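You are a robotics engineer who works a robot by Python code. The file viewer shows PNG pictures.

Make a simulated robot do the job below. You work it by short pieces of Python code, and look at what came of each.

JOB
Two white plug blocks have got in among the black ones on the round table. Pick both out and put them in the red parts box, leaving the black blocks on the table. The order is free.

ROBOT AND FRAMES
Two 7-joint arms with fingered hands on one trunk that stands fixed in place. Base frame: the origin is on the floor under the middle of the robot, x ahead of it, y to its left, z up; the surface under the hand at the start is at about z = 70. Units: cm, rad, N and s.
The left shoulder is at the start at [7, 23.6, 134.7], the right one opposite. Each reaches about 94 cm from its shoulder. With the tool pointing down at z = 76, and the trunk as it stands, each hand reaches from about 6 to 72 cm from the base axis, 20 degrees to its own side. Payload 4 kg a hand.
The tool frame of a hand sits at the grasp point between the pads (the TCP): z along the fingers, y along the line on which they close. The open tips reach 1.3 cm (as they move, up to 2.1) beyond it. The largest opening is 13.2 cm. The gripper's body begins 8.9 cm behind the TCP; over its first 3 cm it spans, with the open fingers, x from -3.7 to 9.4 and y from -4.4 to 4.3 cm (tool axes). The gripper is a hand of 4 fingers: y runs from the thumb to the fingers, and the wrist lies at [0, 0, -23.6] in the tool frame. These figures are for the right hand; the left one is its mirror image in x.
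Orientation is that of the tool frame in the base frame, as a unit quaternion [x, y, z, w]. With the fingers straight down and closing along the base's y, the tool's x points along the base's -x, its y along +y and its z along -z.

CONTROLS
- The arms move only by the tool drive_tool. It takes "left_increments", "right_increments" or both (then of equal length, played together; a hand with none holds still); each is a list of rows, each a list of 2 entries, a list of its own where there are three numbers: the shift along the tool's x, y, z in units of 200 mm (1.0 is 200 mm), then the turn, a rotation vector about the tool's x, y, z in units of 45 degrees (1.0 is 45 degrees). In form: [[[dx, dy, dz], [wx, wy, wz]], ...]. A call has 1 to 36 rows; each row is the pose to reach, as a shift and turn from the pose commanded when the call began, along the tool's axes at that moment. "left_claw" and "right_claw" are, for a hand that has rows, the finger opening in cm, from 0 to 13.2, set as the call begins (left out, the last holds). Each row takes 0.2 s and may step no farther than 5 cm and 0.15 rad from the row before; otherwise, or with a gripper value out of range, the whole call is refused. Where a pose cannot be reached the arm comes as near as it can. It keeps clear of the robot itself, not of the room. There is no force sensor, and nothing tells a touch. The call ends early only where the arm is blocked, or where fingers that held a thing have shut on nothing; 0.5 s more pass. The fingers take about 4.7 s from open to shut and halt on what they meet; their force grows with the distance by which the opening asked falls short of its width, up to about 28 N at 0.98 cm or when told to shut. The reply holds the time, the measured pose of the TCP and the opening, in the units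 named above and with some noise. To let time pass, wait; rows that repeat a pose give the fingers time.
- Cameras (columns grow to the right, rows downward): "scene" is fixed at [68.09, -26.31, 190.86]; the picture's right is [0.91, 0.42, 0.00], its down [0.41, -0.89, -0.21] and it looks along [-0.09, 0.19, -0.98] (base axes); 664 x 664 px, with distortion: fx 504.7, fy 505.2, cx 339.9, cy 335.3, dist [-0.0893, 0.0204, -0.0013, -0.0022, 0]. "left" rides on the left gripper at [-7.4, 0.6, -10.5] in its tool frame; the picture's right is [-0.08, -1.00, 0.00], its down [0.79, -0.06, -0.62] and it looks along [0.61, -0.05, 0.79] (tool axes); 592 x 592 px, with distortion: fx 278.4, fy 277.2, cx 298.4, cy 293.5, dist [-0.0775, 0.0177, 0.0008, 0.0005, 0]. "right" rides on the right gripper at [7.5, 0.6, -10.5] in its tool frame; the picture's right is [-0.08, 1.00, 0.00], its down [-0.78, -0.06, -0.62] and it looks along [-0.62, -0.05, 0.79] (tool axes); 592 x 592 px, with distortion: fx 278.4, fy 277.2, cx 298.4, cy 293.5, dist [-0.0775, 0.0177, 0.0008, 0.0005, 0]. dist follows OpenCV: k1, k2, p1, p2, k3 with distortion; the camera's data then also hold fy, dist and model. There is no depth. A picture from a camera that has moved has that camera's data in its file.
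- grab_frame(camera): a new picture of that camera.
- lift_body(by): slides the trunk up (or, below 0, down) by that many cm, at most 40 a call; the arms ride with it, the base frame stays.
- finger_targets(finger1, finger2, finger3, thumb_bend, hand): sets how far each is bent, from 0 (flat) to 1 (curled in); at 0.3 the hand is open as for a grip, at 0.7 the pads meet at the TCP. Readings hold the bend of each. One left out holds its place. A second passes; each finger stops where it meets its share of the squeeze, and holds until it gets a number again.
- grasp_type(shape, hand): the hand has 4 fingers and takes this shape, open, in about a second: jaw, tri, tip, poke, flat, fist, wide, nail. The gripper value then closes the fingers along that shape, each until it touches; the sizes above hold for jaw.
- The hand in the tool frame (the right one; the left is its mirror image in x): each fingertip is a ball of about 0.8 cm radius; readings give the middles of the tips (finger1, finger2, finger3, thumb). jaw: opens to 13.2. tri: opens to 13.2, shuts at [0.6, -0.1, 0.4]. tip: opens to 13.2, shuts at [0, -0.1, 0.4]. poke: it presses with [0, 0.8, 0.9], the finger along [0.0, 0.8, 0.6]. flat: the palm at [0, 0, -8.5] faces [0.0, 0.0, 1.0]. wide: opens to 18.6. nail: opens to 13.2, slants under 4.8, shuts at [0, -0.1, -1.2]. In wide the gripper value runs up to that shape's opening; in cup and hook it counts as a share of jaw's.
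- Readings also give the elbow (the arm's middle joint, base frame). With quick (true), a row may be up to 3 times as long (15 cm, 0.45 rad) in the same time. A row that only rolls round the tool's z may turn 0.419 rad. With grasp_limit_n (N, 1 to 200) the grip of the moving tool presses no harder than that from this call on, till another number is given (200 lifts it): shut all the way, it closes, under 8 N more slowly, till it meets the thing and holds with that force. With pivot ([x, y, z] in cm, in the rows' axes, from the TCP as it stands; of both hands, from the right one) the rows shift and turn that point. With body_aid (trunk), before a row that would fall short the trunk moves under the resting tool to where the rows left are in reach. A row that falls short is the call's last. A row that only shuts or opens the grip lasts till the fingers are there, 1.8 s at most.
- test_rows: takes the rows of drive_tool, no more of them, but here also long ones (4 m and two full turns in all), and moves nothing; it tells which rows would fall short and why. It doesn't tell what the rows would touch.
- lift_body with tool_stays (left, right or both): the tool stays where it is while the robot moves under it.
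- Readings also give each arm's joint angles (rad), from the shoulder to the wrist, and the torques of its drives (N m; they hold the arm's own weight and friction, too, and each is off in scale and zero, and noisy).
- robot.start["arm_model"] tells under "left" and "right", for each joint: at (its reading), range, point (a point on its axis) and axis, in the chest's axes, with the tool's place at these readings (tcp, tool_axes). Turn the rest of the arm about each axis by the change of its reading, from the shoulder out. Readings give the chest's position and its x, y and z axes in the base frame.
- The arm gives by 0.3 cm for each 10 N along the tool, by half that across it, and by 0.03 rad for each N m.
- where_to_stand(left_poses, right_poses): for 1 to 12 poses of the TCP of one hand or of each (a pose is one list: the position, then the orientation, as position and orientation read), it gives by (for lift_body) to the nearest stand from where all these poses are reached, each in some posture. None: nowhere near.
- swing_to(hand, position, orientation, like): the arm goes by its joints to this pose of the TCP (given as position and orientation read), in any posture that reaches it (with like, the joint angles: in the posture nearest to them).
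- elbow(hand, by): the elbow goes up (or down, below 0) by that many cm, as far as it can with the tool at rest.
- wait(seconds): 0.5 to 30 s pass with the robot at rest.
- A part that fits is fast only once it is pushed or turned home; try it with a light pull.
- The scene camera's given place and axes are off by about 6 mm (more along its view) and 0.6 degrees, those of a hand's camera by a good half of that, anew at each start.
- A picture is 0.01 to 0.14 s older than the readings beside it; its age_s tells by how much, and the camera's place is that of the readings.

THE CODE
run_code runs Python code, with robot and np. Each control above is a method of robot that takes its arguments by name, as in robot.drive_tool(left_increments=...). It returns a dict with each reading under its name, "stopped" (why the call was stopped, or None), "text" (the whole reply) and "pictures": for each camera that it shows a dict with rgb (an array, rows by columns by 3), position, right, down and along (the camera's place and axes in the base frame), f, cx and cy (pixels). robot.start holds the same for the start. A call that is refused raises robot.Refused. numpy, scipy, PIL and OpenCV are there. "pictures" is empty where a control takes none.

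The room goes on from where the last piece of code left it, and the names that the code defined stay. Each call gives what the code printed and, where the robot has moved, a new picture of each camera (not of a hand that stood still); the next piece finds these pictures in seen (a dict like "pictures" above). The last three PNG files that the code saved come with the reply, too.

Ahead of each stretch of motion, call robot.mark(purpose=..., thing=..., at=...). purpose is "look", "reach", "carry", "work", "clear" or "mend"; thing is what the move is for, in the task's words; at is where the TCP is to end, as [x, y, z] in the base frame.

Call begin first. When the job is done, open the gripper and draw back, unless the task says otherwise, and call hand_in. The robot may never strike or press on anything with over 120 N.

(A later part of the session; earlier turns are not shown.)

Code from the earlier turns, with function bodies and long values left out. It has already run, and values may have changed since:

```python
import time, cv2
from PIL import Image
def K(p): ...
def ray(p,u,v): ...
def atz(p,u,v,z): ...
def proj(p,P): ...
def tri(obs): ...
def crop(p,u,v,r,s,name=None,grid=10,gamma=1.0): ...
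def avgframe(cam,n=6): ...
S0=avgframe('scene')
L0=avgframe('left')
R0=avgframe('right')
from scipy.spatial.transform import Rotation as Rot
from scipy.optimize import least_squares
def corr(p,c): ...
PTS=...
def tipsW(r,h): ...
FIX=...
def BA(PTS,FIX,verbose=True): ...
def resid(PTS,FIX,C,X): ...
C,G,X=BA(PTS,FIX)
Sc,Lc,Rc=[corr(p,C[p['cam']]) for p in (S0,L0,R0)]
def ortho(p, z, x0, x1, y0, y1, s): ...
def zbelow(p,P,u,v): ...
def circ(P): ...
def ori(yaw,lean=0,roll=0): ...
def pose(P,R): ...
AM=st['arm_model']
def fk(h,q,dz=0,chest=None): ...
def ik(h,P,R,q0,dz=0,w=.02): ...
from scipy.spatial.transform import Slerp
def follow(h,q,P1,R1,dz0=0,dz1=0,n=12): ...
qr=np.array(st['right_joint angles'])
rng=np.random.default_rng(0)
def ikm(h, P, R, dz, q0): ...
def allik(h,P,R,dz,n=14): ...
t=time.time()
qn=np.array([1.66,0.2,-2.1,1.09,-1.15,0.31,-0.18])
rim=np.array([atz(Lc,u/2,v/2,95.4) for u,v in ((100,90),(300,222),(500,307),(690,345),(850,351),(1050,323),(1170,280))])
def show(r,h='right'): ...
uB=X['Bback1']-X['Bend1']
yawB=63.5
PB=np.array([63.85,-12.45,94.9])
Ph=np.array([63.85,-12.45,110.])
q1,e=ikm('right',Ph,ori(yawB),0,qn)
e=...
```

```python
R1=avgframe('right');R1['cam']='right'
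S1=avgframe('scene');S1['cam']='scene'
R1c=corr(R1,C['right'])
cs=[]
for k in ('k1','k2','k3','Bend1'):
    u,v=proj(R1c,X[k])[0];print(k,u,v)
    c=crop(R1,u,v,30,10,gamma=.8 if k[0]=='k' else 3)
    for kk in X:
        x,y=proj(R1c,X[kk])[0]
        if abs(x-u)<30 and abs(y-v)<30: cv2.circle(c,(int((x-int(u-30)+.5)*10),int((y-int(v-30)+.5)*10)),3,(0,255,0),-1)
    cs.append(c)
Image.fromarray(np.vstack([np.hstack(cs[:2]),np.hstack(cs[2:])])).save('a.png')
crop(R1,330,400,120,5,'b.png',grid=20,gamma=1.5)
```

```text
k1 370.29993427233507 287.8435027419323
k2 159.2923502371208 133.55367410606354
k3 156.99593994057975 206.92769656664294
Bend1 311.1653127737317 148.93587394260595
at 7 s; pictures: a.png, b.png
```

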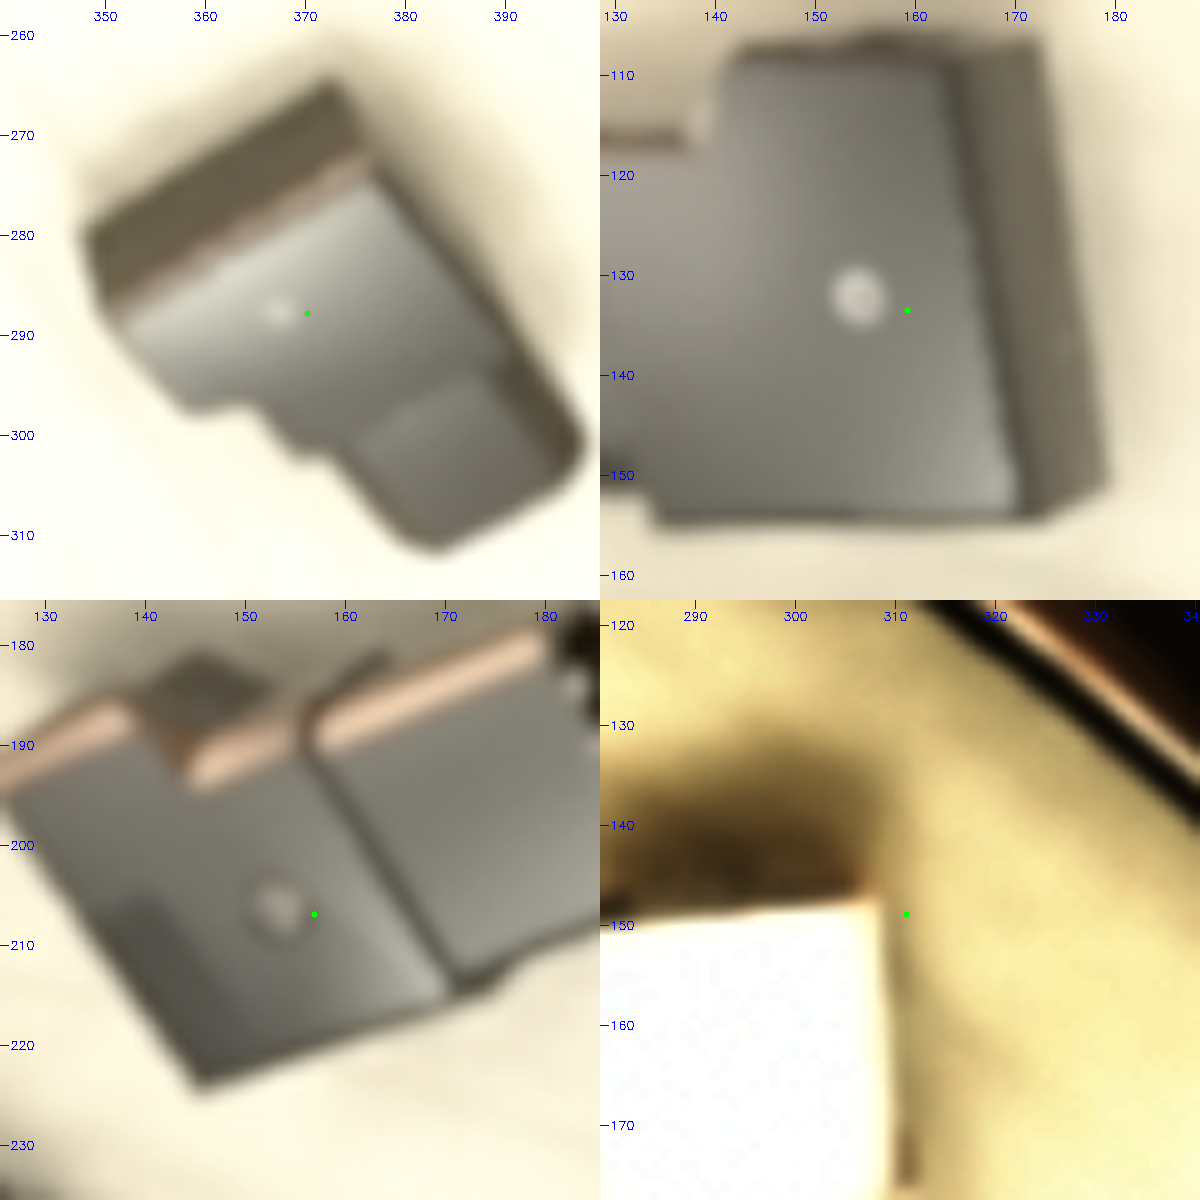

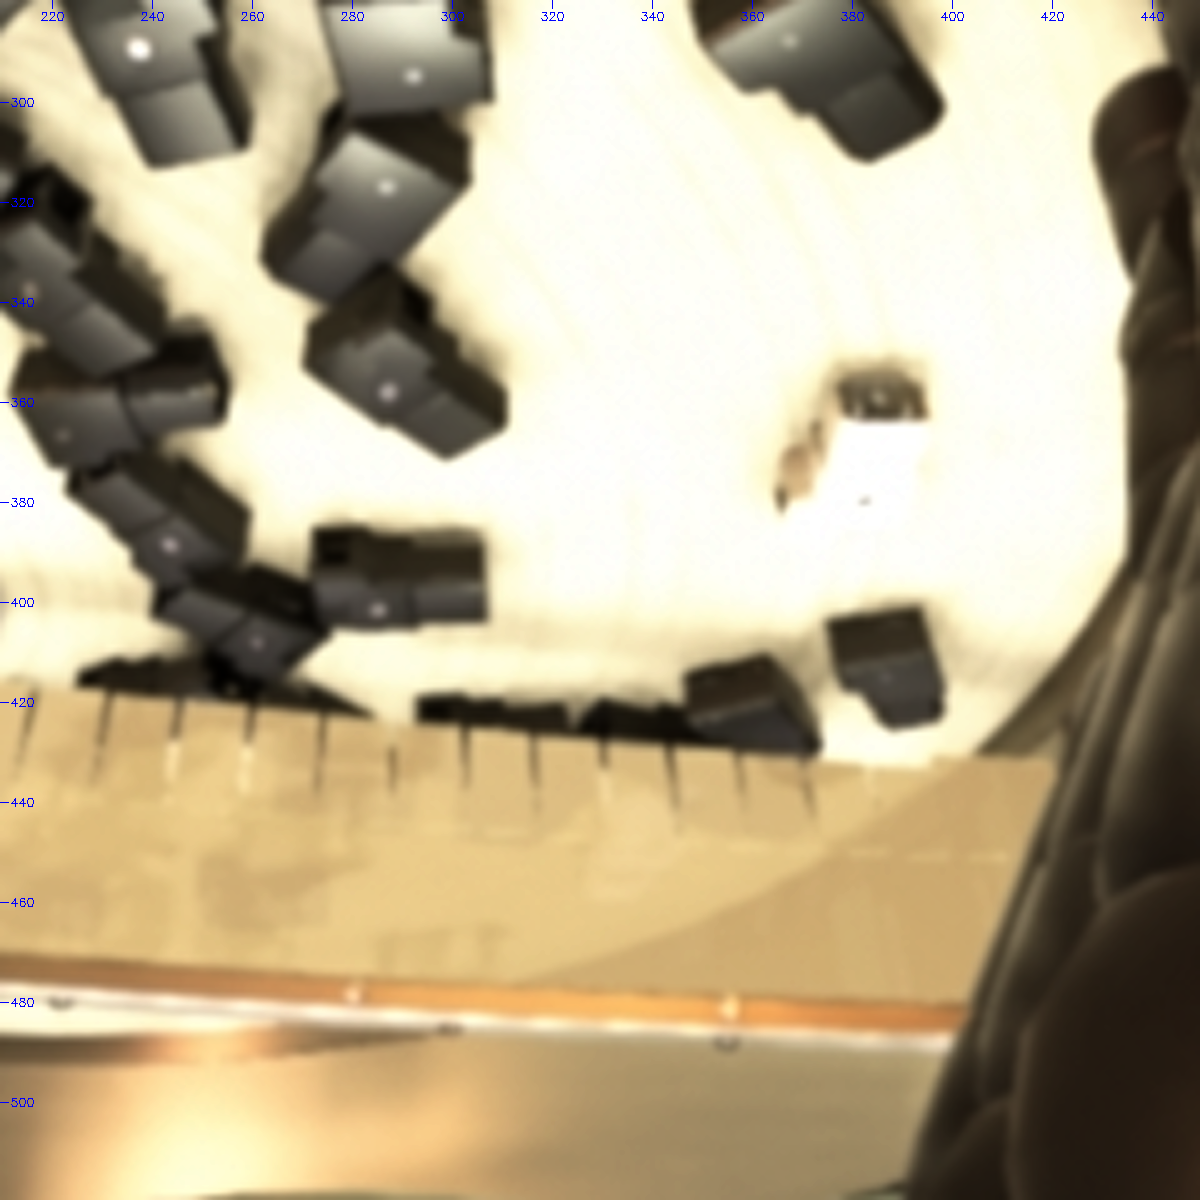

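```python
PTS['k1'][1].append((R1,367.4,287.7));PTS['k2'][1].append((R1,154.3,132.1));PTS['k3'][1].append((R1,153.5,206.3))
PTS['Bend1'][1].append((R1,308.5,147.5));PTS['Ahole'][1].append((R1,382.3,379.5))
PTS['rail1']=(None,[(S0,510,184.5),(R1,355,488)])
PTS['rail2']=(None,[(S0,533.5,223.3),(R1,299.5,485.3)])
PTS['k5']=('top',[(S0,453.3,298.6),(R1,287.3,357.8)])
PTS['k6']=('top',[(S0,499.5,269.5),(R1,285.2,401.3)])
PTS['k7']=('top',[(S0,505,305.4),(R1,243.5,388.5)])
PTS['box4'][1].append((S1,216.5,487.5))
C,G,X=BA(PTS,FIX)
Sc,Lc,Rc,R1c=[corr(p,C[p['cam']]) for p in (S0,L0,R0,R1)]
Pk=atz(R1c,170.5,154.5,G['top']);print(Pk,zbelow(R1c,Pk,179.5,151))
Pk=atz(R1c,377,274,G['top']);print(Pk,zbelow(R1c,Pk,372.5,264))
Pk=atz(R1c,351,289.5,G['top']);print(Pk,zbelow(R1c,Pk,347.3,279.5))
print(zbelow(Lc,X['Bback1'],514.5,94.5), zbelow(Lc,X['Bback2'],545,57.5))
Image.fromarray(np.vstack([np.hstack([ortho(p,G['top'],61,72,12,23,50) for p in (Sc,Lc)]),np.hstack([ortho(p,G['top'],58,69,-18,-7,50) for p in (R1c,Lc)])])).save('a.png')
```

```text
chi2 30.05492493958088 dof 63 max 1.7998667316367958
scene [-0.19  0.29  0.05] [-0.5  -0.18  0.26]
left [ 0.16  0.02 -0.42] [0.22 0.18 0.24]
right [ 0.21 -0.04  0.45] [-0.    0.1  -0.33]
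{'bench': np.float64(70.47568872600601), 'rim': np.float64(77.7834904530685), 'top': np.float64(95.60259404342244)} [0.6  0.56 0.26]
Ahole [67.33 18.47 95.61] [0.16 0.23 0.27]
Aback [67.2  20.78 95.6 ] [0.17 0.25 0.28]
Bhole [ 64.34 -11.88  95.67] [0.11 0.12 0.27]
Bback1 [63.99 -9.44 95.47] [0.11 0.11 0.26]
Bback2 [ 67.09 -10.86  95.56] [0.12 0.13 0.27]
Bend1 [ 61.59 -14.51  95.49] [0.1  0.08 0.27]
Bend2 [ 63.96 -15.63  95.57] [0.11 0.1  0.27]
k1 [62.83  1.05 95.66] [0.11 0.13 0.26]
k2 [ 71.34 -21.86  95.64] [0.14 0.1  0.26]
k3 [ 76.08 -17.59  95.62] [0.17 0.11 0.27]
box1 [ 58.75 -31.38  77.78] [0.14 0.13 0.57]
box2 [ 70.85 -39.97  77.8 ] [0.22 0.19 0.56]
box3 [ 59.48 -56.13  77.79] [0.18 0.29 0.57]
box4 [ 47.41 -47.67  77.77] [0.15 0.22 0.57]
boxfloor [ 59.01 -53.82  71.77] [0.19 0.37 0.96]
y1 [ 73.1  -66.74  70.49] [0.27 0.38 0.6 ]
y2 [ 52.36 -66.68  70.47] [0.21 0.37 0.6 ]
rail1 [ 77.48  27.99 106.18] [0.23 0.34 0.28]
rail2 [ 84.12  22.54 106.14] [0.25 0.31 0.27]
k5 [76.84  6.83 95.61] [0.2  0.21 0.27]
k6 [83.12 16.27 95.59] [0.24 0.27 0.27]
k7 [86.72  9.81 95.61] [0.25 0.24 0.27]
[ 71.48 -19.95  95.6 ] [ 71.49 -19.85  93.66]
[61.29 -0.11 95.6 ] [61.35 -0.12 93.57]
[64.54  0.4  95.6 ] [64.68  0.36 93.63]
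[63.97 -9.44 93.89] [ 67.11 -10.85  93.86]
at 7 s; pictures: a.png
```

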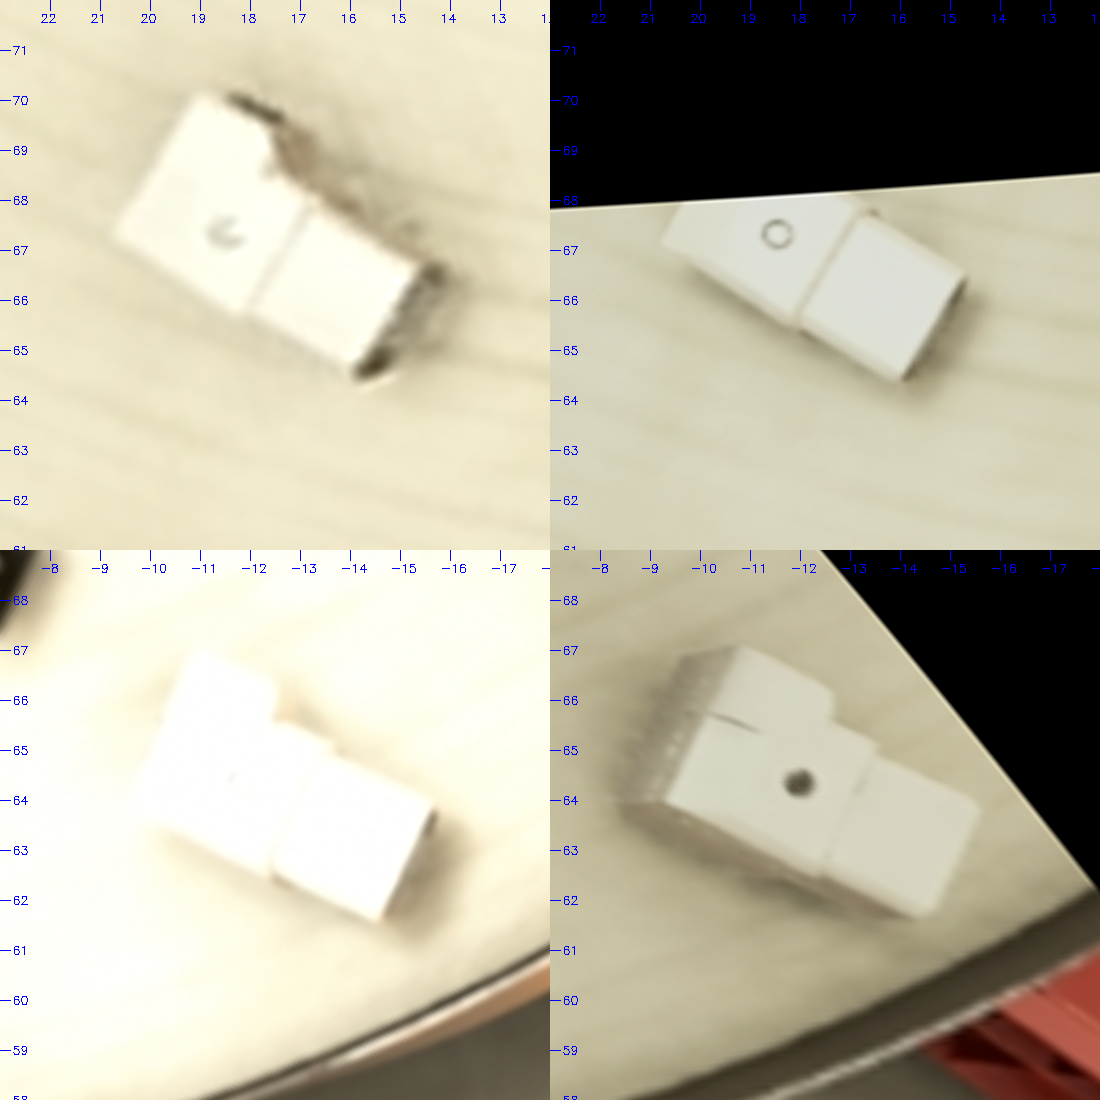

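```python
cmd={'right':(Ph.copy(),ori(yawB)),'left':(np.array([54.6,12.25,116.5]),ori(0))}
def rows_of(h,poses):
    P0,R0_=cmd[h]
    return [[(R0_.inv().apply(np.array(P,float)-P0)/20).tolist(),((R0_.inv()*R).as_rotvec()/(np.pi/4)).tolist()] for P,R in poses]
PB=np.array([63.95,-12.55,95.85]);yawB=64.5
bc=np.mean([X['box%d'%i] for i in (1,2,3,4)],0);bu=(X['box1']-X['box4']+X['box2']-X['box3']);bu[2]=0;bu/=np.linalg.norm(bu)
yawX=np.degrees(np.arctan2(bu[1],bu[0]));print(bc,bu,yawX)
def bp(s,z): P=bc+s*bu;P[2]=z;return P
PA=np.array([66.8,17.6,95.8])
for s in (3.2,-3.2):
    poses=[(PB,ori(yawB)),(PB+[0,0,6],ori(yawB)),(bp(s,100),ori(yawX)),(bp(s,85),ori(yawX)),(bp(s,77),ori(yawX)),(bp(s,73),ori(yawX)),(bp(s,100),ori(yawX)),([62,-10,103],ori(58,15)),(PA+[-1,-2,7],ori(58,25)),(PA,ori(58,25))]
    print(s,robot.test_rows(right_increments=rows_of('right',poses))['text'])
for dz in (0,-10,-15):
    for lean in (10,12.5,15,17.5,20,25):
        q,e=ikm('right',PA,ori(58,lean),dz,qn);print(dz,lean,q,round(e,2))
```

```text
[ 59.12 -43.79  77.78] [0.57 0.82 0.  ] 55.00970268015244
3.2 right hand would fall short: row 9 (row 9: the arm would meet the other arm; short by 1.9 cm and 0.017 rad; another posture of the arm reaches the last pose; with body_aid the robot looks for a place from which the rows are in reach)
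right fingertips at the last pose, as now bent (base frame): [[59.5, 19.9, 94.4], [60.6, 21.7, 95.3], [61.7, 23.5, 96.3], [73.2, 13.8, 95.4]]
-3.2 right hand would fall short: row 9 (row 9: the arm would meet the other arm; short by 2.1 cm and 0.017 rad; another posture of the arm reaches the last pose; with body_aid the robot looks for a place from which the rows are in reach)
right fingertips at the last pose, as now bent (base frame): [[59.5, 19.9, 94.4], [60.6, 21.7, 95.3], [61.7, 23.5, 96.3], [73.2, 13.8, 95.4]]
0 10 [ 1.61 -0.38 -2.3   0.64 -0.78  0.52  0.32] 2.57
0 12.5 [ 1.6  -0.38 -2.3   0.64 -0.76  0.52  0.32] 1.86
0 15 [ 1.6  -0.38 -2.31  0.63 -0.74  0.52  0.33] 1.16
0 17.5 [ 1.59 -0.38 -2.31  0.62 -0.72  0.52  0.33] 0.46
0 20 [ 1.52 -0.36 -2.1   0.54 -0.87  0.39  0.12] 0.01
0 25 [ 1.41 -0.21 -1.68  0.67 -0.97  0.02 -0.13] 0.01
-10 10 [ 1.83 -0.38 -2.33  0.74 -0.77  0.7   0.43] 1.99
-10 12.5 [ 1.82 -0.38 -2.33  0.73 -0.76  0.69  0.43] 1.27
-10 15 [ 1.82 -0.38 -2.33  0.72 -0.75  0.69  0.43] 0.55
-10 17.5 [ 1.75 -0.37 -2.17  0.64 -0.92  0.58  0.25] 0.01
-10 20 [ 1.72 -0.3  -2.    0.7  -0.99  0.42  0.16] 0.01
-10 25 [ 1.65 -0.17 -1.79  0.85 -1.    0.19  0.1 ] 0.0
-15 10 [ 1.94 -0.38 -2.37  0.77 -0.72  0.81  0.51] 1.93
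-15 12.5 [ 1.94 -0.38 -2.37  0.77 -0.71  0.8   0.51] 1.2
-15 15 [ 1.93 -0.38 -2.36  0.76 -0.71  0.78  0.5 ] 0.47
-15 17.5 [ 1.86 -0.37 -2.19  0.68 -0.91  0.67  0.3 ] 0.01
-15 20 [ 1.83 -0.3  -2.04  0.74 -0.98  0.52  0.23] 0.01
-15 25 [ 1.77 -0.17 -1.84  0.89 -1.    0.3   0.18] 0.0
at 7 s; pictures: scene
```

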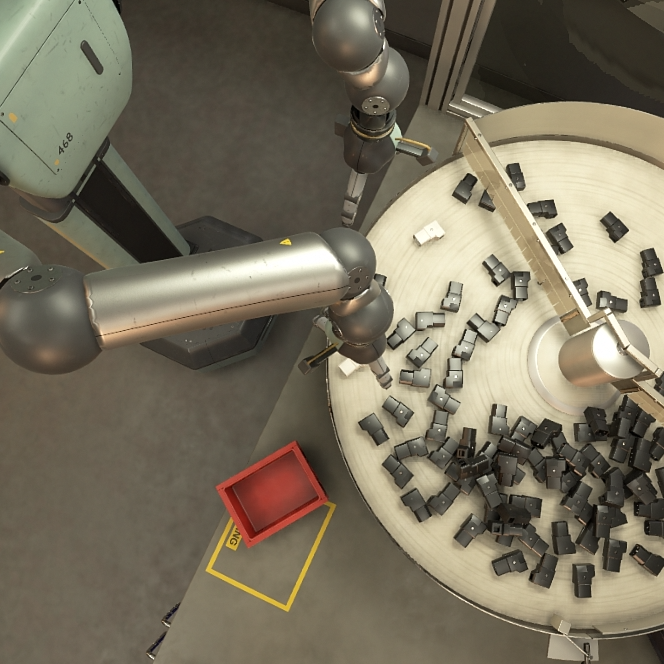

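```python
def drive(right=None,left=None,**kw):
    a={}
    if right is not None: a['right_increments']=rows_of('right',right)
    if left is not None: a['left_increments']=rows_of('left',left)
    r=robot.drive_tool(**a,**kw)
    for h,ps in (('right',right),('left',left)):
        if ps is not None:
            cmd[h]=(np.array(ps[-1][0],float),ps[-1][1])
            err=np.linalg.norm(cmd[h][0]-r[h+'_position'])
            if r['stopped'] or err>.6: print('!!',h,'err',err,r['text'][:400])
    return r
def line(a,b,n,ease=True):
    sl=Slerp([0,1],Rot.concatenate([a[1],b[1]]));out=[]
    for s in np.linspace(0,1,n+1)[1:]:
        e=s*s*(3-2*s) if ease else s
        out.append((np.array(a[0])+(np.array(b[0])-a[0])*e,sl(e)))
    return out
robot.mark(purpose='reach',thing='near white plug block',at=PB.tolist())
r=drive(right=line(cmd['right'],(PB,ori(yawB)),19),right_claw=4.6)
show(r);print(tipsW(r,'right'),r['right_joint torques'])
```

```text
stopped None t 11.2
  position [63.95, -12.58, 95.97]
  orientation [-0.534, 0.845, 0.002, -0.002]
  width 4.68
  shape jaw
  bend [0.56, 0.56, 0.56, 0.55]
  fingertips [[2.35, 3.06, 0.49], [0.03, 3.11, 0.52], [-2.28, 3.13, 0.44], [-0.05, -3.33, 0.29]]
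  joint angles [1.731, 0.195, -2.194, 1.159, -1.075, 0.374, -0.119]
  elbow [40.91, -27.85, 138.44]
  chest [0.57, 0.04, 134.71]
[[ 60.17 -13.39  95.5 ]
 [ 61.13 -11.27  95.47]
 [ 62.1   -9.18  95.54]
 [ 66.98 -13.96  95.66]] [28.06, -2.22, 7.97, -6.66, -0.05, -0.26, 0.03]
at 11 s; pictures: scene, right
```

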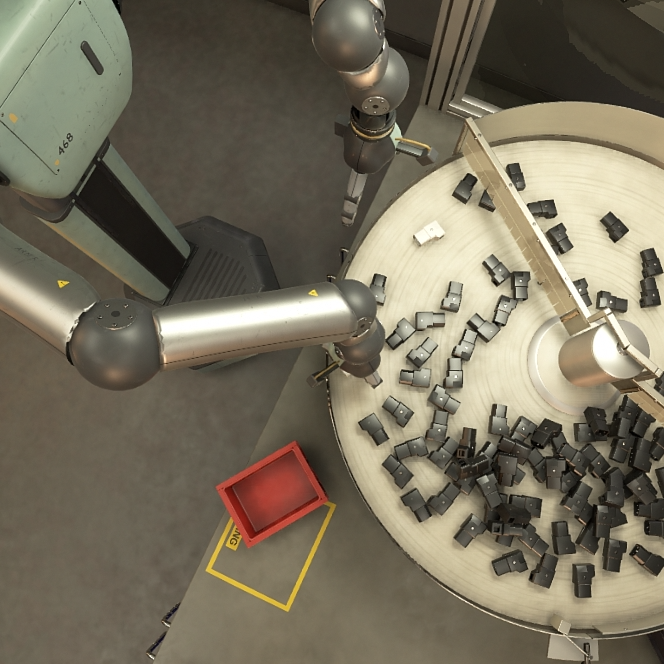

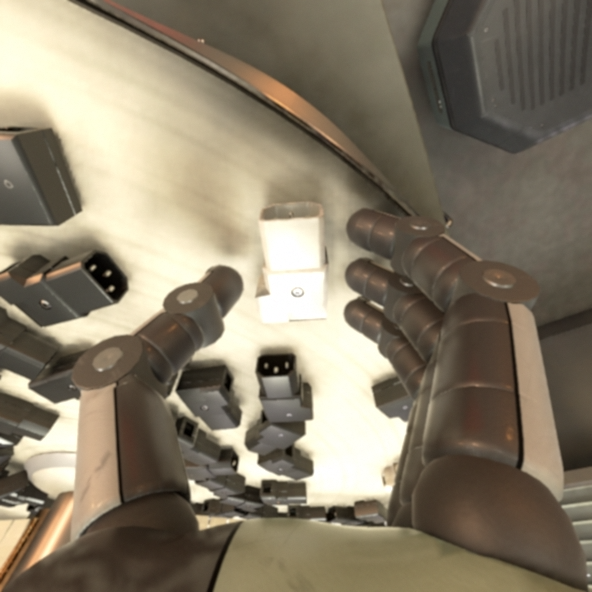

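```python
R2=avgframe('right');R2['cam']='right';r2=r
R2c=corr(R2,C['right'])
def toolplane(p,r,u,v,x):
    o,d=ray(p,u,v);R=Rot.from_quat(r['right_orientation']);o=R.inv().apply(o-r['right_position']);d=R.inv().apply(d)
    return o+d*(x-o[0])/d[0]
for u,v,x in ((420,227,3.25),(497,277,3.4),(187,297,.95),(107,359,1.1),(366,228,2.3),(362,276,0),(222,285,0)): print(toolplane(R2c,r,u,v,x))
c=crop(R2,330,255,125,5,grid=20)
for P in list(X.values())+list(tipsW(r,'right')):
    x,y=proj(R2c,P)[0]
    if abs(x-330)<125 and abs(y-255)<125: cv2.circle(c,(int((x-205+.5)*5),int((y-130+.5)*5)),3,(0,255,0),-1)
Image.fromarray(c).save('a.png')
for k in ('Bhole','k2','k3'): print(k,proj(R2c,X[k]))
for z in (95,95.5,96,96.5):
    rim=np.array([atz(Lc,u/2,v/2,z) for u,v in ((100,90),(300,222),(500,307),(690,345),(850,351),(1050,323),(1170,280))]);c0,rad=circ(rim)
    print(z,c0,rad,[round(np.linalg.norm(atz(p,u,v,z)[:2]-c0)-rad,2) for p,u,v in ((Rc,455,162),(Rc,441,171),(Sc,326,362),(R1c,330,125),(R2c,370,170))])
```

```text
[ 3.25  4.13 -2.06]
[ 3.4   4.8  -5.02]
[ 0.95 -3.91 -1.95]
[ 1.1  -5.37 -4.93]
[2.3  2.95 0.06]
[0.   2.96 0.11]
[ 0.   -3.24  0.02]
Bhole [[294.79 291.46]]
k2 [[  2.57 182.25]]
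k3 [[ 40.97 303.94]]
95 [105.71   5.52] 51.055703339174286 [np.float64(-0.19), np.float64(-0.43), np.float64(-0.37), np.float64(-0.31), np.float64(-0.28)]
95.5 [105.04   5.63] 50.263890782707364 [np.float64(0.26), np.float64(0.04), np.float64(-0.17), np.float64(-0.07), np.float64(-0.03)]
96 [104.37   5.74] 49.47207822623965 [np.float64(0.71), np.float64(0.52), np.float64(0.04), np.float64(0.17), np.float64(0.22)]
96.5 [103.7    5.85] 48.6802656697725 [np.float64(1.17), np.float64(1.0), np.float64(0.26), np.float64(0.42), np.float64(0.48)]
at 11 s; pictures: a.png
```

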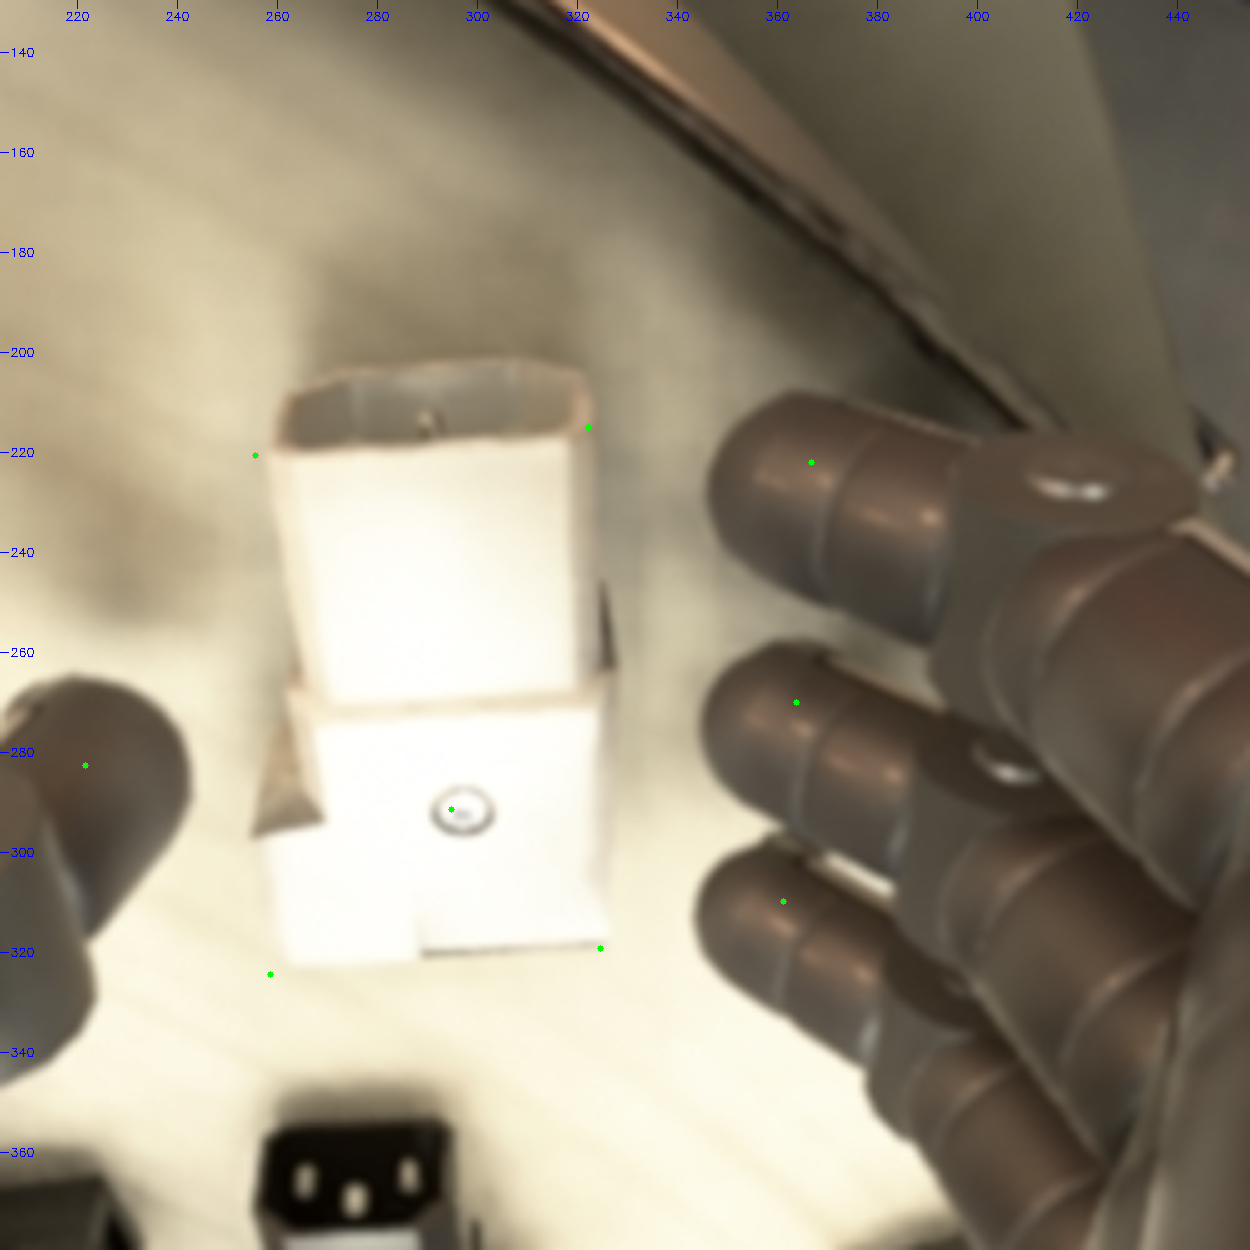

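```python
Image.fromarray(np.hstack([crop(R2,15,184,20,12),crop(R2,45,304,20,12)])).save('a.png')
PTS['Bhole'][1].append((R2,297,291.7));PTS['k2'][1].append((R2,8.5,184.5));PTS['k3'][1].append((R2,45,304))
C,G,X=BA(PTS,FIX)
R2c=corr(R2,C['right'])
Pk=atz(R2c,291,216,G['top']-.1);print(Pk,zbelow(R2c,Pk,291,201.5))
Pk=atz(R2c,53,224,G['top']);print(Pk,zbelow(R2c,Pk,82,209))
```

```text
chi2 39.21083142091316 dof 69 max 1.9525254497340725
scene [-0.32  0.31 -0.34] [-0.49 -0.03  0.23]
left [ 0.   -0.02 -0.49] [0.29 0.09 0.15]
right [ 0.04 -0.13  0.47] [-0.2   0.24 -0.3 ]
{'bench': np.float64(70.19651239425575), 'rim': np.float64(77.49768804069421), 'top': np.float64(95.37843734813592)} [0.56 0.51 0.21]
Ahole [67.47 18.76 95.42] [0.14 0.18 0.23]
Aback [67.34 21.09 95.37] [0.15 0.19 0.23]
Bhole [ 64.45 -11.79  95.45] [0.09 0.09 0.21]
Bback1 [64.11 -9.34 95.25] [0.09 0.1  0.22]
Bback2 [ 67.23 -10.77  95.33] [0.1  0.12 0.22]
Bend1 [ 61.7  -14.48  95.21] [0.08 0.08 0.23]
Bend2 [ 64.08 -15.58  95.32] [0.09 0.09 0.23]
k1 [62.94  1.21 95.44] [0.1  0.11 0.22]
k2 [ 71.54 -21.84  95.36] [0.1  0.09 0.2 ]
k3 [ 76.3  -17.54  95.36] [0.12 0.1  0.2 ]
box1 [ 58.9  -31.43  77.49] [0.13 0.12 0.52]
box2 [ 71.07 -40.05  77.51] [0.2  0.17 0.51]
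box3 [ 59.64 -56.28  77.51] [0.17 0.25 0.52]
box4 [ 47.51 -47.79  77.49] [0.14 0.19 0.52]
boxfloor [ 59.19 -53.94  71.48] [0.18 0.34 0.93]
y1 [ 73.36 -66.92  70.21] [0.26 0.33 0.56]
y2 [ 52.52 -66.84  70.19] [0.2  0.33 0.56]
rail1 [ 77.67  28.25 106.2 ] [0.2  0.29 0.25]
rail2 [ 84.36  22.78 106.13] [0.21 0.27 0.24]
k5 [77.08  7.05 95.4 ] [0.16 0.18 0.23]
k6 [83.41 16.58 95.39] [0.2  0.23 0.23]
k7 [87.04 10.07 95.4 ] [0.2  0.21 0.23]
[ 62.82 -15.11  95.28] [ 62.85 -15.13  93.63]
[ 71.53 -19.91  95.38] [ 71.54 -19.81  93.5 ]
at 11 s; pictures: a.png
```

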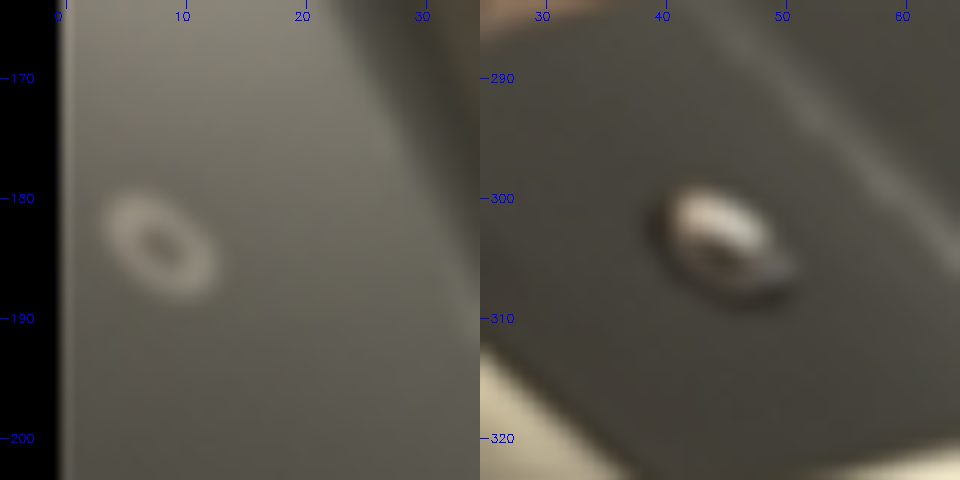

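```python
PB=np.array([63.98,-12.55,94.85])
robot.mark(purpose='reach',thing='near white plug block',at=PB.tolist())
r=drive(right=line(cmd['right'],(PB,ori(yawB)),2))
print(r['right_position'],r['right_joint torques'])
r=drive(right=[cmd['right']],right_claw=0,grasp_limit_n=12)
show(r);print(r['right_joint torques'])
if 2.0<r['right_width']<3.7:
    robot.mark(purpose='carry',thing='near white plug block',at=bp(-3.4,72.2).tolist())
    r=drive(right=line(cmd['right'],(PB+[0,0,5],ori(yawB)),5))
    show(r)
```

```text
[64.0, -12.56, 94.87] [27.6, -2.84, 7.74, -7.48, -0.17, -0.03, 0.0]
stopped None t 14.1
  position [64.01, -12.55, 94.86]
  orientation [-0.534, 0.845, 0.002, -0.002]
  width 2.85
  shape jaw
  bend [0.63, 0.62, 0.62, 0.61]
  fingertips [[2.3, 1.99, 0.43], [-0.04, 2.07, 0.53], [-2.28, 2.05, 0.5], [0.02, -2.33, 0.29]]
  joint angles [1.71, 0.194, -2.197, 1.152, -1.063, 0.361, -0.119]
  elbow [41.66, -27.82, 137.66]
  chest [0.55, 0.04, 134.71]
[27.59, -2.2, 8.03, -6.79, -0.22, -0.16, 0.02]
stopped None t 15.5
  position [64.04, -12.46, 99.92]
  orientation [-0.534, 0.845, 0.002, -0.002]
  width 2.8
  shape jaw
  bend [0.63, 0.62, 0.62, 0.61]
  fingertips [[2.3, 1.99, 0.43], [-0.04, 2.07, 0.53], [-2.28, 2.05, 0.5], [0.02, -2.33, 0.29]]
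  joint angles [1.798, 0.211, -2.164, 1.192, -1.133, 0.403, -0.124]
  elbow [40.94, -27.86, 140.67]
  chest [0.55, 0.04, 134.71]
at 16 s; pictures: scene, right
```

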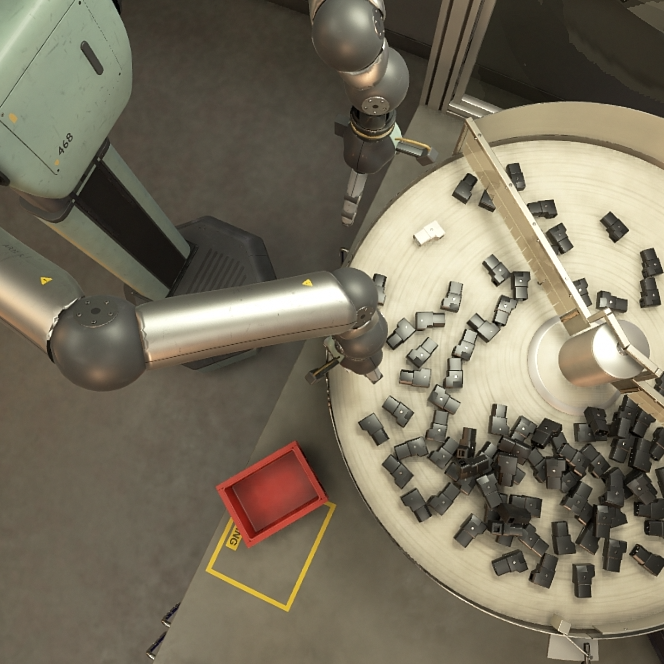

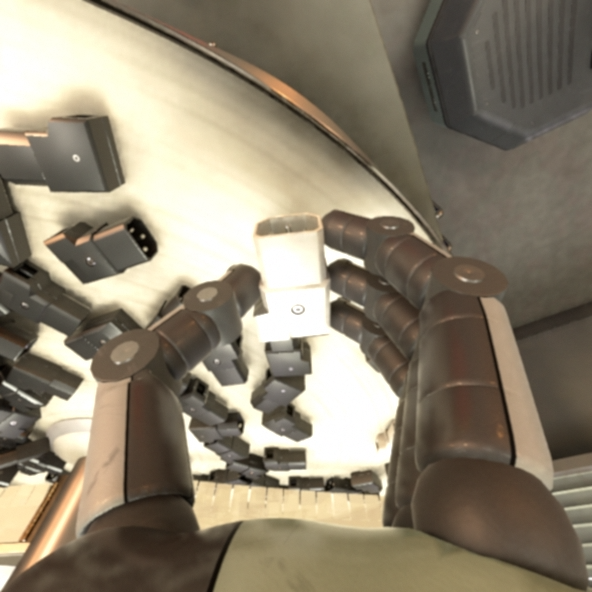

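```python
R3=avgframe('right');R3['cam']='right';R3c=corr(R3,C['right'])
for u,v,x in ((466,272,3.4),(506,276,3.3),(125,352,1.1),(91,368,1.0),(388,226,3.25),(208,294,.95)): print(toolplane(R3c,r,u,v,x))
for u,v,x in ((538,287,3.3),(72,377,1.0)): print('open4.7',toolplane(R2c,r2,u,v,x))
Sc,Lc,Rc,S1c=[corr(p,C[p['cam']]) for p in (S0,L0,R0,S1)]
inner=np.array([atz(Rc,u,v,G['rim']) for u,v in ((296,141),(263,204),(170.5,154.5),(196.5,79))]);print(inner,np.linalg.norm(inner-np.roll(inner,1,0),axis=1))
Image.fromarray(np.hstack([ortho(p,G['rim'],45,73,-58,-30,25) for p in (S1c,Rc)])).save('a.png')
bc=np.mean([X['box%d'%i] for i in (1,2,3,4)],0);print(bc,inner.mean(0))
q0=np.array(r['right_joint angles'])
for yaw,lean in ((55,0),(-35,0),(145,0),(-35,22),(0,22),(145,22)):
    print(yaw,lean,ikm('right',bp(0,72),ori(yaw,lean),0,q0+[0,0,0,0,0,0,np.radians(yaw-64)]))
```

```text
[ 3.4   4.09 -4.84]
[ 3.3   5.02 -4.94]
[ 1.1  -5.12 -4.77]
[ 1.   -6.02 -5.26]
[ 3.25  3.05 -1.93]
[ 0.95 -3.31 -1.93]
open4.7 [ 3.3   5.5  -5.21]
open4.7 [ 1.   -6.42 -5.38]
[[ 59.09 -33.39  77.5 ]
 [ 69.19 -40.21  77.5 ]
 [ 59.31 -54.48  77.5 ]
 [ 49.44 -47.26  77.5 ]] [16.9  12.18 17.36 12.23]
[ 59.28 -43.89  77.5 ] [ 59.26 -43.84  77.5 ]
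55 0 (array([ 1.11,  0.43, -2.15,  0.4 , -0.81,  0.45, -0.67]), np.float64(0.009622820335741557))
-35 0 (array([ 1.19,  0.31, -2.55,  1.59, -1.45, -1.21, -2.98]), np.float64(28.485689046392764))
145 0 (array([ 1.13,  0.44, -2.2 ,  0.44, -0.78,  0.46, -2.19]), np.float64(0.007233701097814434))
-35 22 (array([ 1.11,  0.3 , -2.55,  1.44, -1.45, -1.3 , -2.98]), np.float64(23.437360302349894))
0 22 (array([ 0.67,  0.85, -1.16,  1.07, -0.61, -0.29, -0.12]), np.float64(0.00045552555423510353))
145 22 (array([ 1.08,  0.36, -2.55,  0.22, -0.54,  1.01, -1.95]), np.float64(4.483682178014996))
at 16 s; pictures: a.png
```

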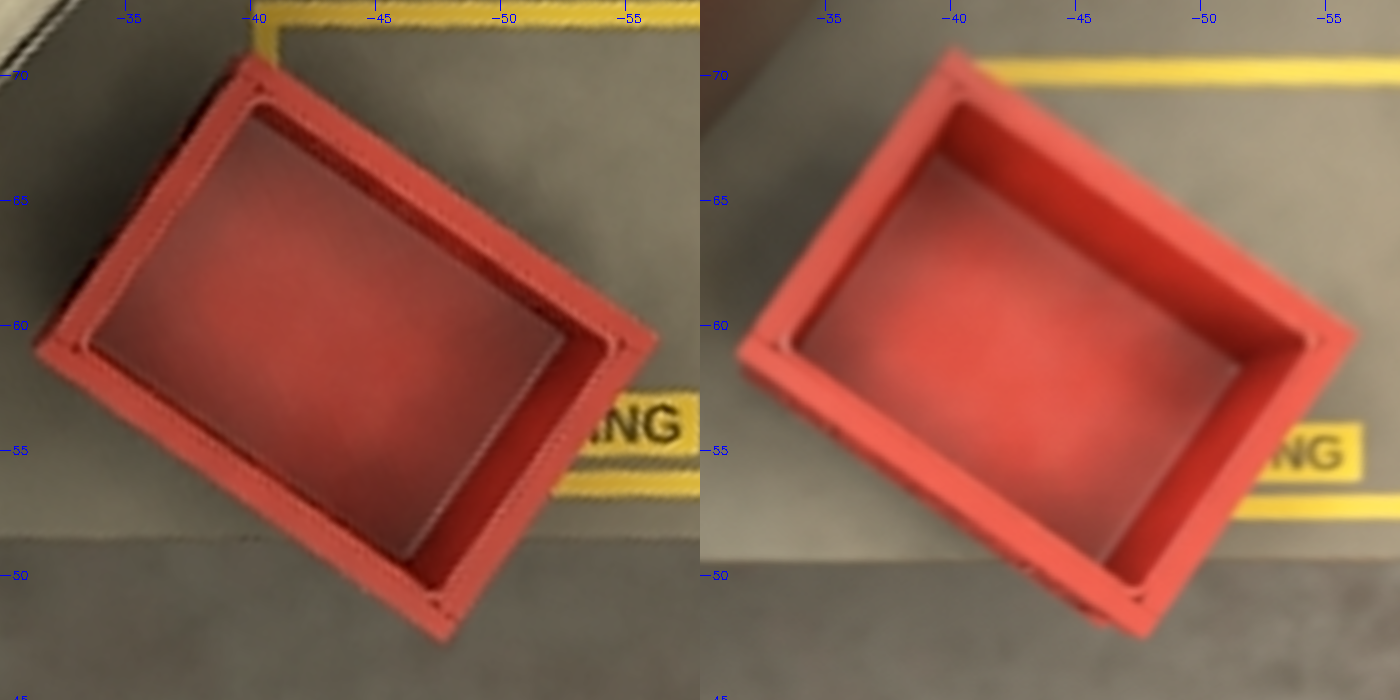

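```python
bv=np.array([-bu[1],bu[0],0])
def bq(s,t,z): P=bc+s*bu+t*bv;P[2]=z;return P
def bez(ctrl,Ra,Rb,n,r0=0.,r1=1.):
    ctrl=np.array(ctrl,float);u=np.linspace(0,1,400);from scipy.special import comb
    m=len(ctrl)-1;Bz=sum(comb(m,i)*(u**i*(1-u)**(m-i))[:,None]*ctrl[i] for i in range(m+1))
    L=np.r_[0,np.cumsum(np.linalg.norm(np.diff(Bz,axis=0),axis=1))];L/=L[-1]
    sl=Slerp([0,1],Rot.concatenate([Ra,Rb]));out=[]
    for s in np.linspace(0,1,n+1)[1:]:
        e=s*s*(3-2*s);a=np.clip((s-r0)/(r1-r0),0,1);a=a*a*(3-2*a)
        out.append((np.array([np.interp(e,L,Bz[:,k]) for k in range(3)]),sl(a)))
    return out
def steps(h,ps):
    ps=[cmd[h]]+ps
    return max(np.linalg.norm(a[0]-b[0]) for a,b in zip(ps,ps[1:])),max((a[1].inv()*b[1]).magnitude() for a,b in zip(ps,ps[1:]))
E=bq(-1.4,1.8,80.5);RE=ori(-45)
path=bez([cmd['right'][0],[60,-32,103],[E[0],E[1],103],E],cmd['right'][1],RE,21,0,.92)
print(steps('right',path))
for P,R in path: print(P,round(np.linalg.norm(P[:2]-[105,5.6])-50.3,1))
t=robot.test_rows(right_increments=rows_of('right',path+[(bq(-1.4,1.8,71.6),RE)]));print(t['text'])
if 'short' not in t['text']:
    robot.mark(purpose='carry',thing='near white plug block',at=bq(-1.4,1.8,72).tolist())
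    r=drive(right=path);show(r)
```

```text
(np.float64(3.299702906475725), 0.14820687413519673)
[ 63.92 -12.85  99.9 ] -5.3
[ 63.75 -13.69 100.03] -4.8
[ 63.47 -15.03 100.24] -3.9
[ 63.1  -16.81 100.5 ] -2.8
[ 62.65 -18.97 100.78] -1.3
[ 62.12 -21.46 101.06] 0.4
[ 61.53 -24.22 101.26] 2.4
[ 60.88 -27.18 101.33] 4.7
[ 60.19 -30.29 101.14] 7.1
[ 59.49 -33.43 100.55] 9.7
[ 58.8  -36.43  99.37] 12.2
[ 58.2  -39.03  97.49] 14.4
[ 57.73 -40.99  95.03] 16.1
[ 57.42 -42.3   92.32] 17.2
[ 57.22 -43.11  89.62] 17.9
[ 57.11 -43.58  87.11] 18.3
[ 57.05 -43.83  84.9 ] 18.6
[ 57.02 -43.95  83.07] 18.7
[ 57.   -43.99  81.68] 18.7
[ 57.   -44.    80.81] 18.7
[ 57.  -44.   80.5] 18.7
every row is in reach
right fingertips at the last pose, as now bent (base frame): [[56.8, -41.0, 71.1], [58.5, -42.5, 71.1], [60.1, -44.1, 71.1], [55.4, -45.6, 71.3]]
stopped None t 20.6
  position [56.95, -44.17, 80.32]
  orientation [0.382, 0.924, -0.002, 0.001]
  width 2.8
  shape jaw
  bend [0.63, 0.62, 0.62, 0.61]
  fingertips [[2.32, 1.89, 0.47], [-0.04, 2.07, 0.53], [-2.28, 2.05, 0.5], [0.02, -2.33, 0.29]]
  joint angles [1.36, 0.771, -2.051, 1.056, -0.942, 0.15, 1.159]
  elbow [33.04, -46.03, 127.8]
  chest [0.53, -0.16, 134.74]
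at 21 s; pictures: scene, right
```

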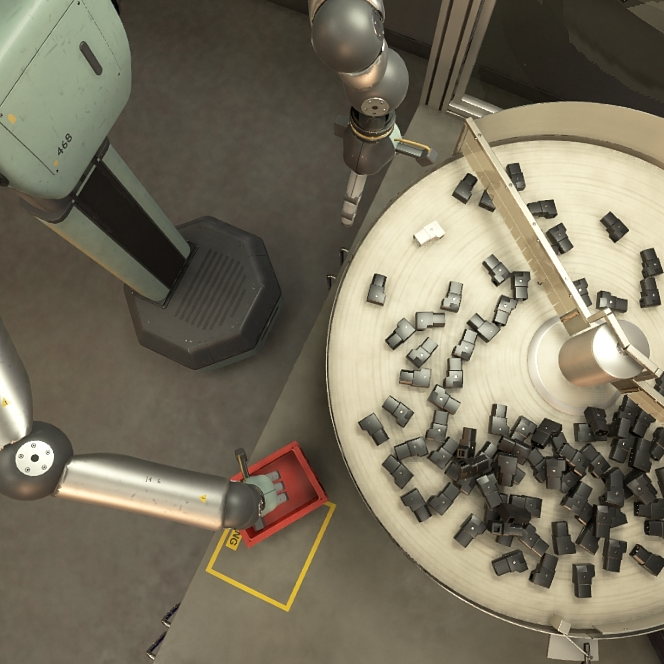

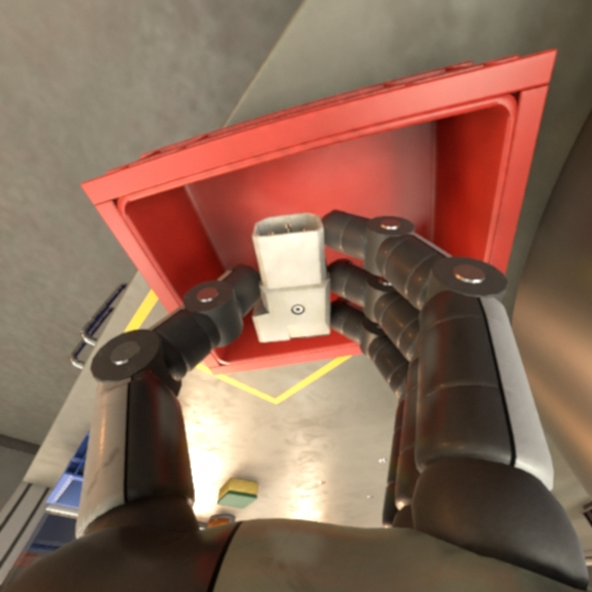

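```python
R4=avgframe('right');R4['cam']='right'
PTS['box1'][1].append((R4,556,49));PTS['box4'][1].append((R4,81,185));PTS['y1'][1].append((R4,276,404));PTS['box3'][1].append((R4,213,375))
C,G,X=BA(PTS,FIX)
Sc,Lc,Rc,S1c,R4c=[corr(p,C[p['cam']]) for p in (S0,L0,R0,S1,R4)]
bc=np.mean([X['box%d'%i] for i in (1,2,3,4)],0);print(bc)
def st_(P): return np.array([(P-bc)@bu,(P-bc)@bv,P[2]])
print('rim inner',[st_(atz(R4c,u,v,G['rim'])) for u,v in ((507,130),(487,255),(130,218),(178,295),(300,153))])
for z in (70,70.5,71,71.5):
    print(z,[st_(atz(R4c,u,v,z)) for u,v in ((437,130),(434,225),(189,197),(220,262))],st_(atz(Rc,185,146.5,z)),st_(atz(Sc,256,531.5,z)))
Image.fromarray(R4['rgb'][30:420,60:580]).resize((1560,1170),Image.LANCZOS).save('a.png')
```

```text
chi2 47.82821521856609 dof 77 max 1.9192939276787717
scene [-0.16  0.33 -0.12] [-0.46 -0.19  0.38]
left [ 0.08 -0.01 -0.41] [0.23 0.06 0.26]
right [ 0.21 -0.1   0.42] [ 0.    0.05 -0.27]
{'bench': np.float64(70.33134212139556), 'rim': np.float64(77.7020477033806), 'top': np.float64(95.43758880943732)} [0.27 0.21 0.21]
Ahole [67.38 18.62 95.45] [0.13 0.17 0.23]
Aback [67.26 20.93 95.43] [0.14 0.18 0.23]
Bhole [ 64.3  -11.8   95.53] [0.07 0.09 0.2 ]
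Bback1 [63.99 -9.37 95.33] [0.08 0.09 0.21]
Bback2 [ 67.09 -10.82  95.39] [0.08 0.12 0.22]
Bend1 [ 61.57 -14.5   95.32] [0.06 0.07 0.22]
Bend2 [ 63.94 -15.58  95.43] [0.08 0.09 0.22]
k1 [62.84  1.13 95.51] [0.09 0.1  0.22]
k2 [ 71.39 -21.84  95.42] [0.09 0.08 0.2 ]
k3 [ 76.13 -17.56  95.42] [0.1  0.09 0.2 ]
box1 [ 58.64 -31.4   77.66] [0.07 0.07 0.21]
box2 [ 70.79 -40.01  77.71] [0.13 0.13 0.23]
box3 [ 59.33 -56.2   77.72] [0.11 0.13 0.21]
box4 [ 47.25 -47.66  77.71] [0.09 0.09 0.22]
boxfloor [ 58.91 -53.84  71.72] [0.15 0.3  0.86]
y1 [ 73.03 -66.83  70.34] [0.18 0.2  0.25]
y2 [ 52.23 -66.75  70.33] [0.16 0.18 0.29]
rail1 [ 77.6   28.13 106.09] [0.19 0.29 0.24]
rail2 [ 84.26  22.63 106.05] [0.2  0.26 0.24]
k5 [76.94  6.9  95.45] [0.14 0.17 0.23]
k6 [83.26 16.37 95.43] [0.18 0.21 0.23]
k7 [86.86  9.88 95.45] [0.18 0.2  0.23]
[ 59.   -43.82  77.7 ]
rim inner [array([ 8.68,  5.06, 77.7 ]), array([ 8.72, -1.06, 77.7 ]), array([-8.57,  5.37, 77.7 ]), array([-8.63,  0.38, 77.7 ]), array([ 0.2 ,  6.07, 77.7 ])]
70 [array([ 8.87,  3.99, 70.  ]), array([ 8.87, -2.93, 70.  ]), array([-8.89,  3.77, 70.  ]), array([-8.93, -2.1 , 70.  ])] [-8.71 -6.25 70.  ] [-8.62 -5.79 70.  ]
70.5 [array([ 8.67,  4.1 , 70.5 ]), array([ 8.67, -2.65, 70.5 ]), array([-8.65,  3.88, 70.5 ]), array([-8.69, -1.85, 70.5 ])] [-8.59 -6.08 70.5 ] [-8.5  -5.76 70.5 ]
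71 [array([ 8.47,  4.2 , 71.  ]), array([ 8.47, -2.37, 71.  ]), array([-8.41,  4.  , 71.  ]), array([-8.45, -1.59, 71.  ])] [-8.47 -5.92 71.  ] [-8.39 -5.73 71.  ]
71.5 [array([ 8.28,  4.31, 71.5 ]), array([ 8.27, -2.09, 71.5 ]), array([-8.17,  4.11, 71.5 ]), array([-8.21, -1.33, 71.5 ])] [-8.35 -5.75 71.5 ] [-8.27 -5.69 71.5 ]
at 21 s; pictures: a.png
```

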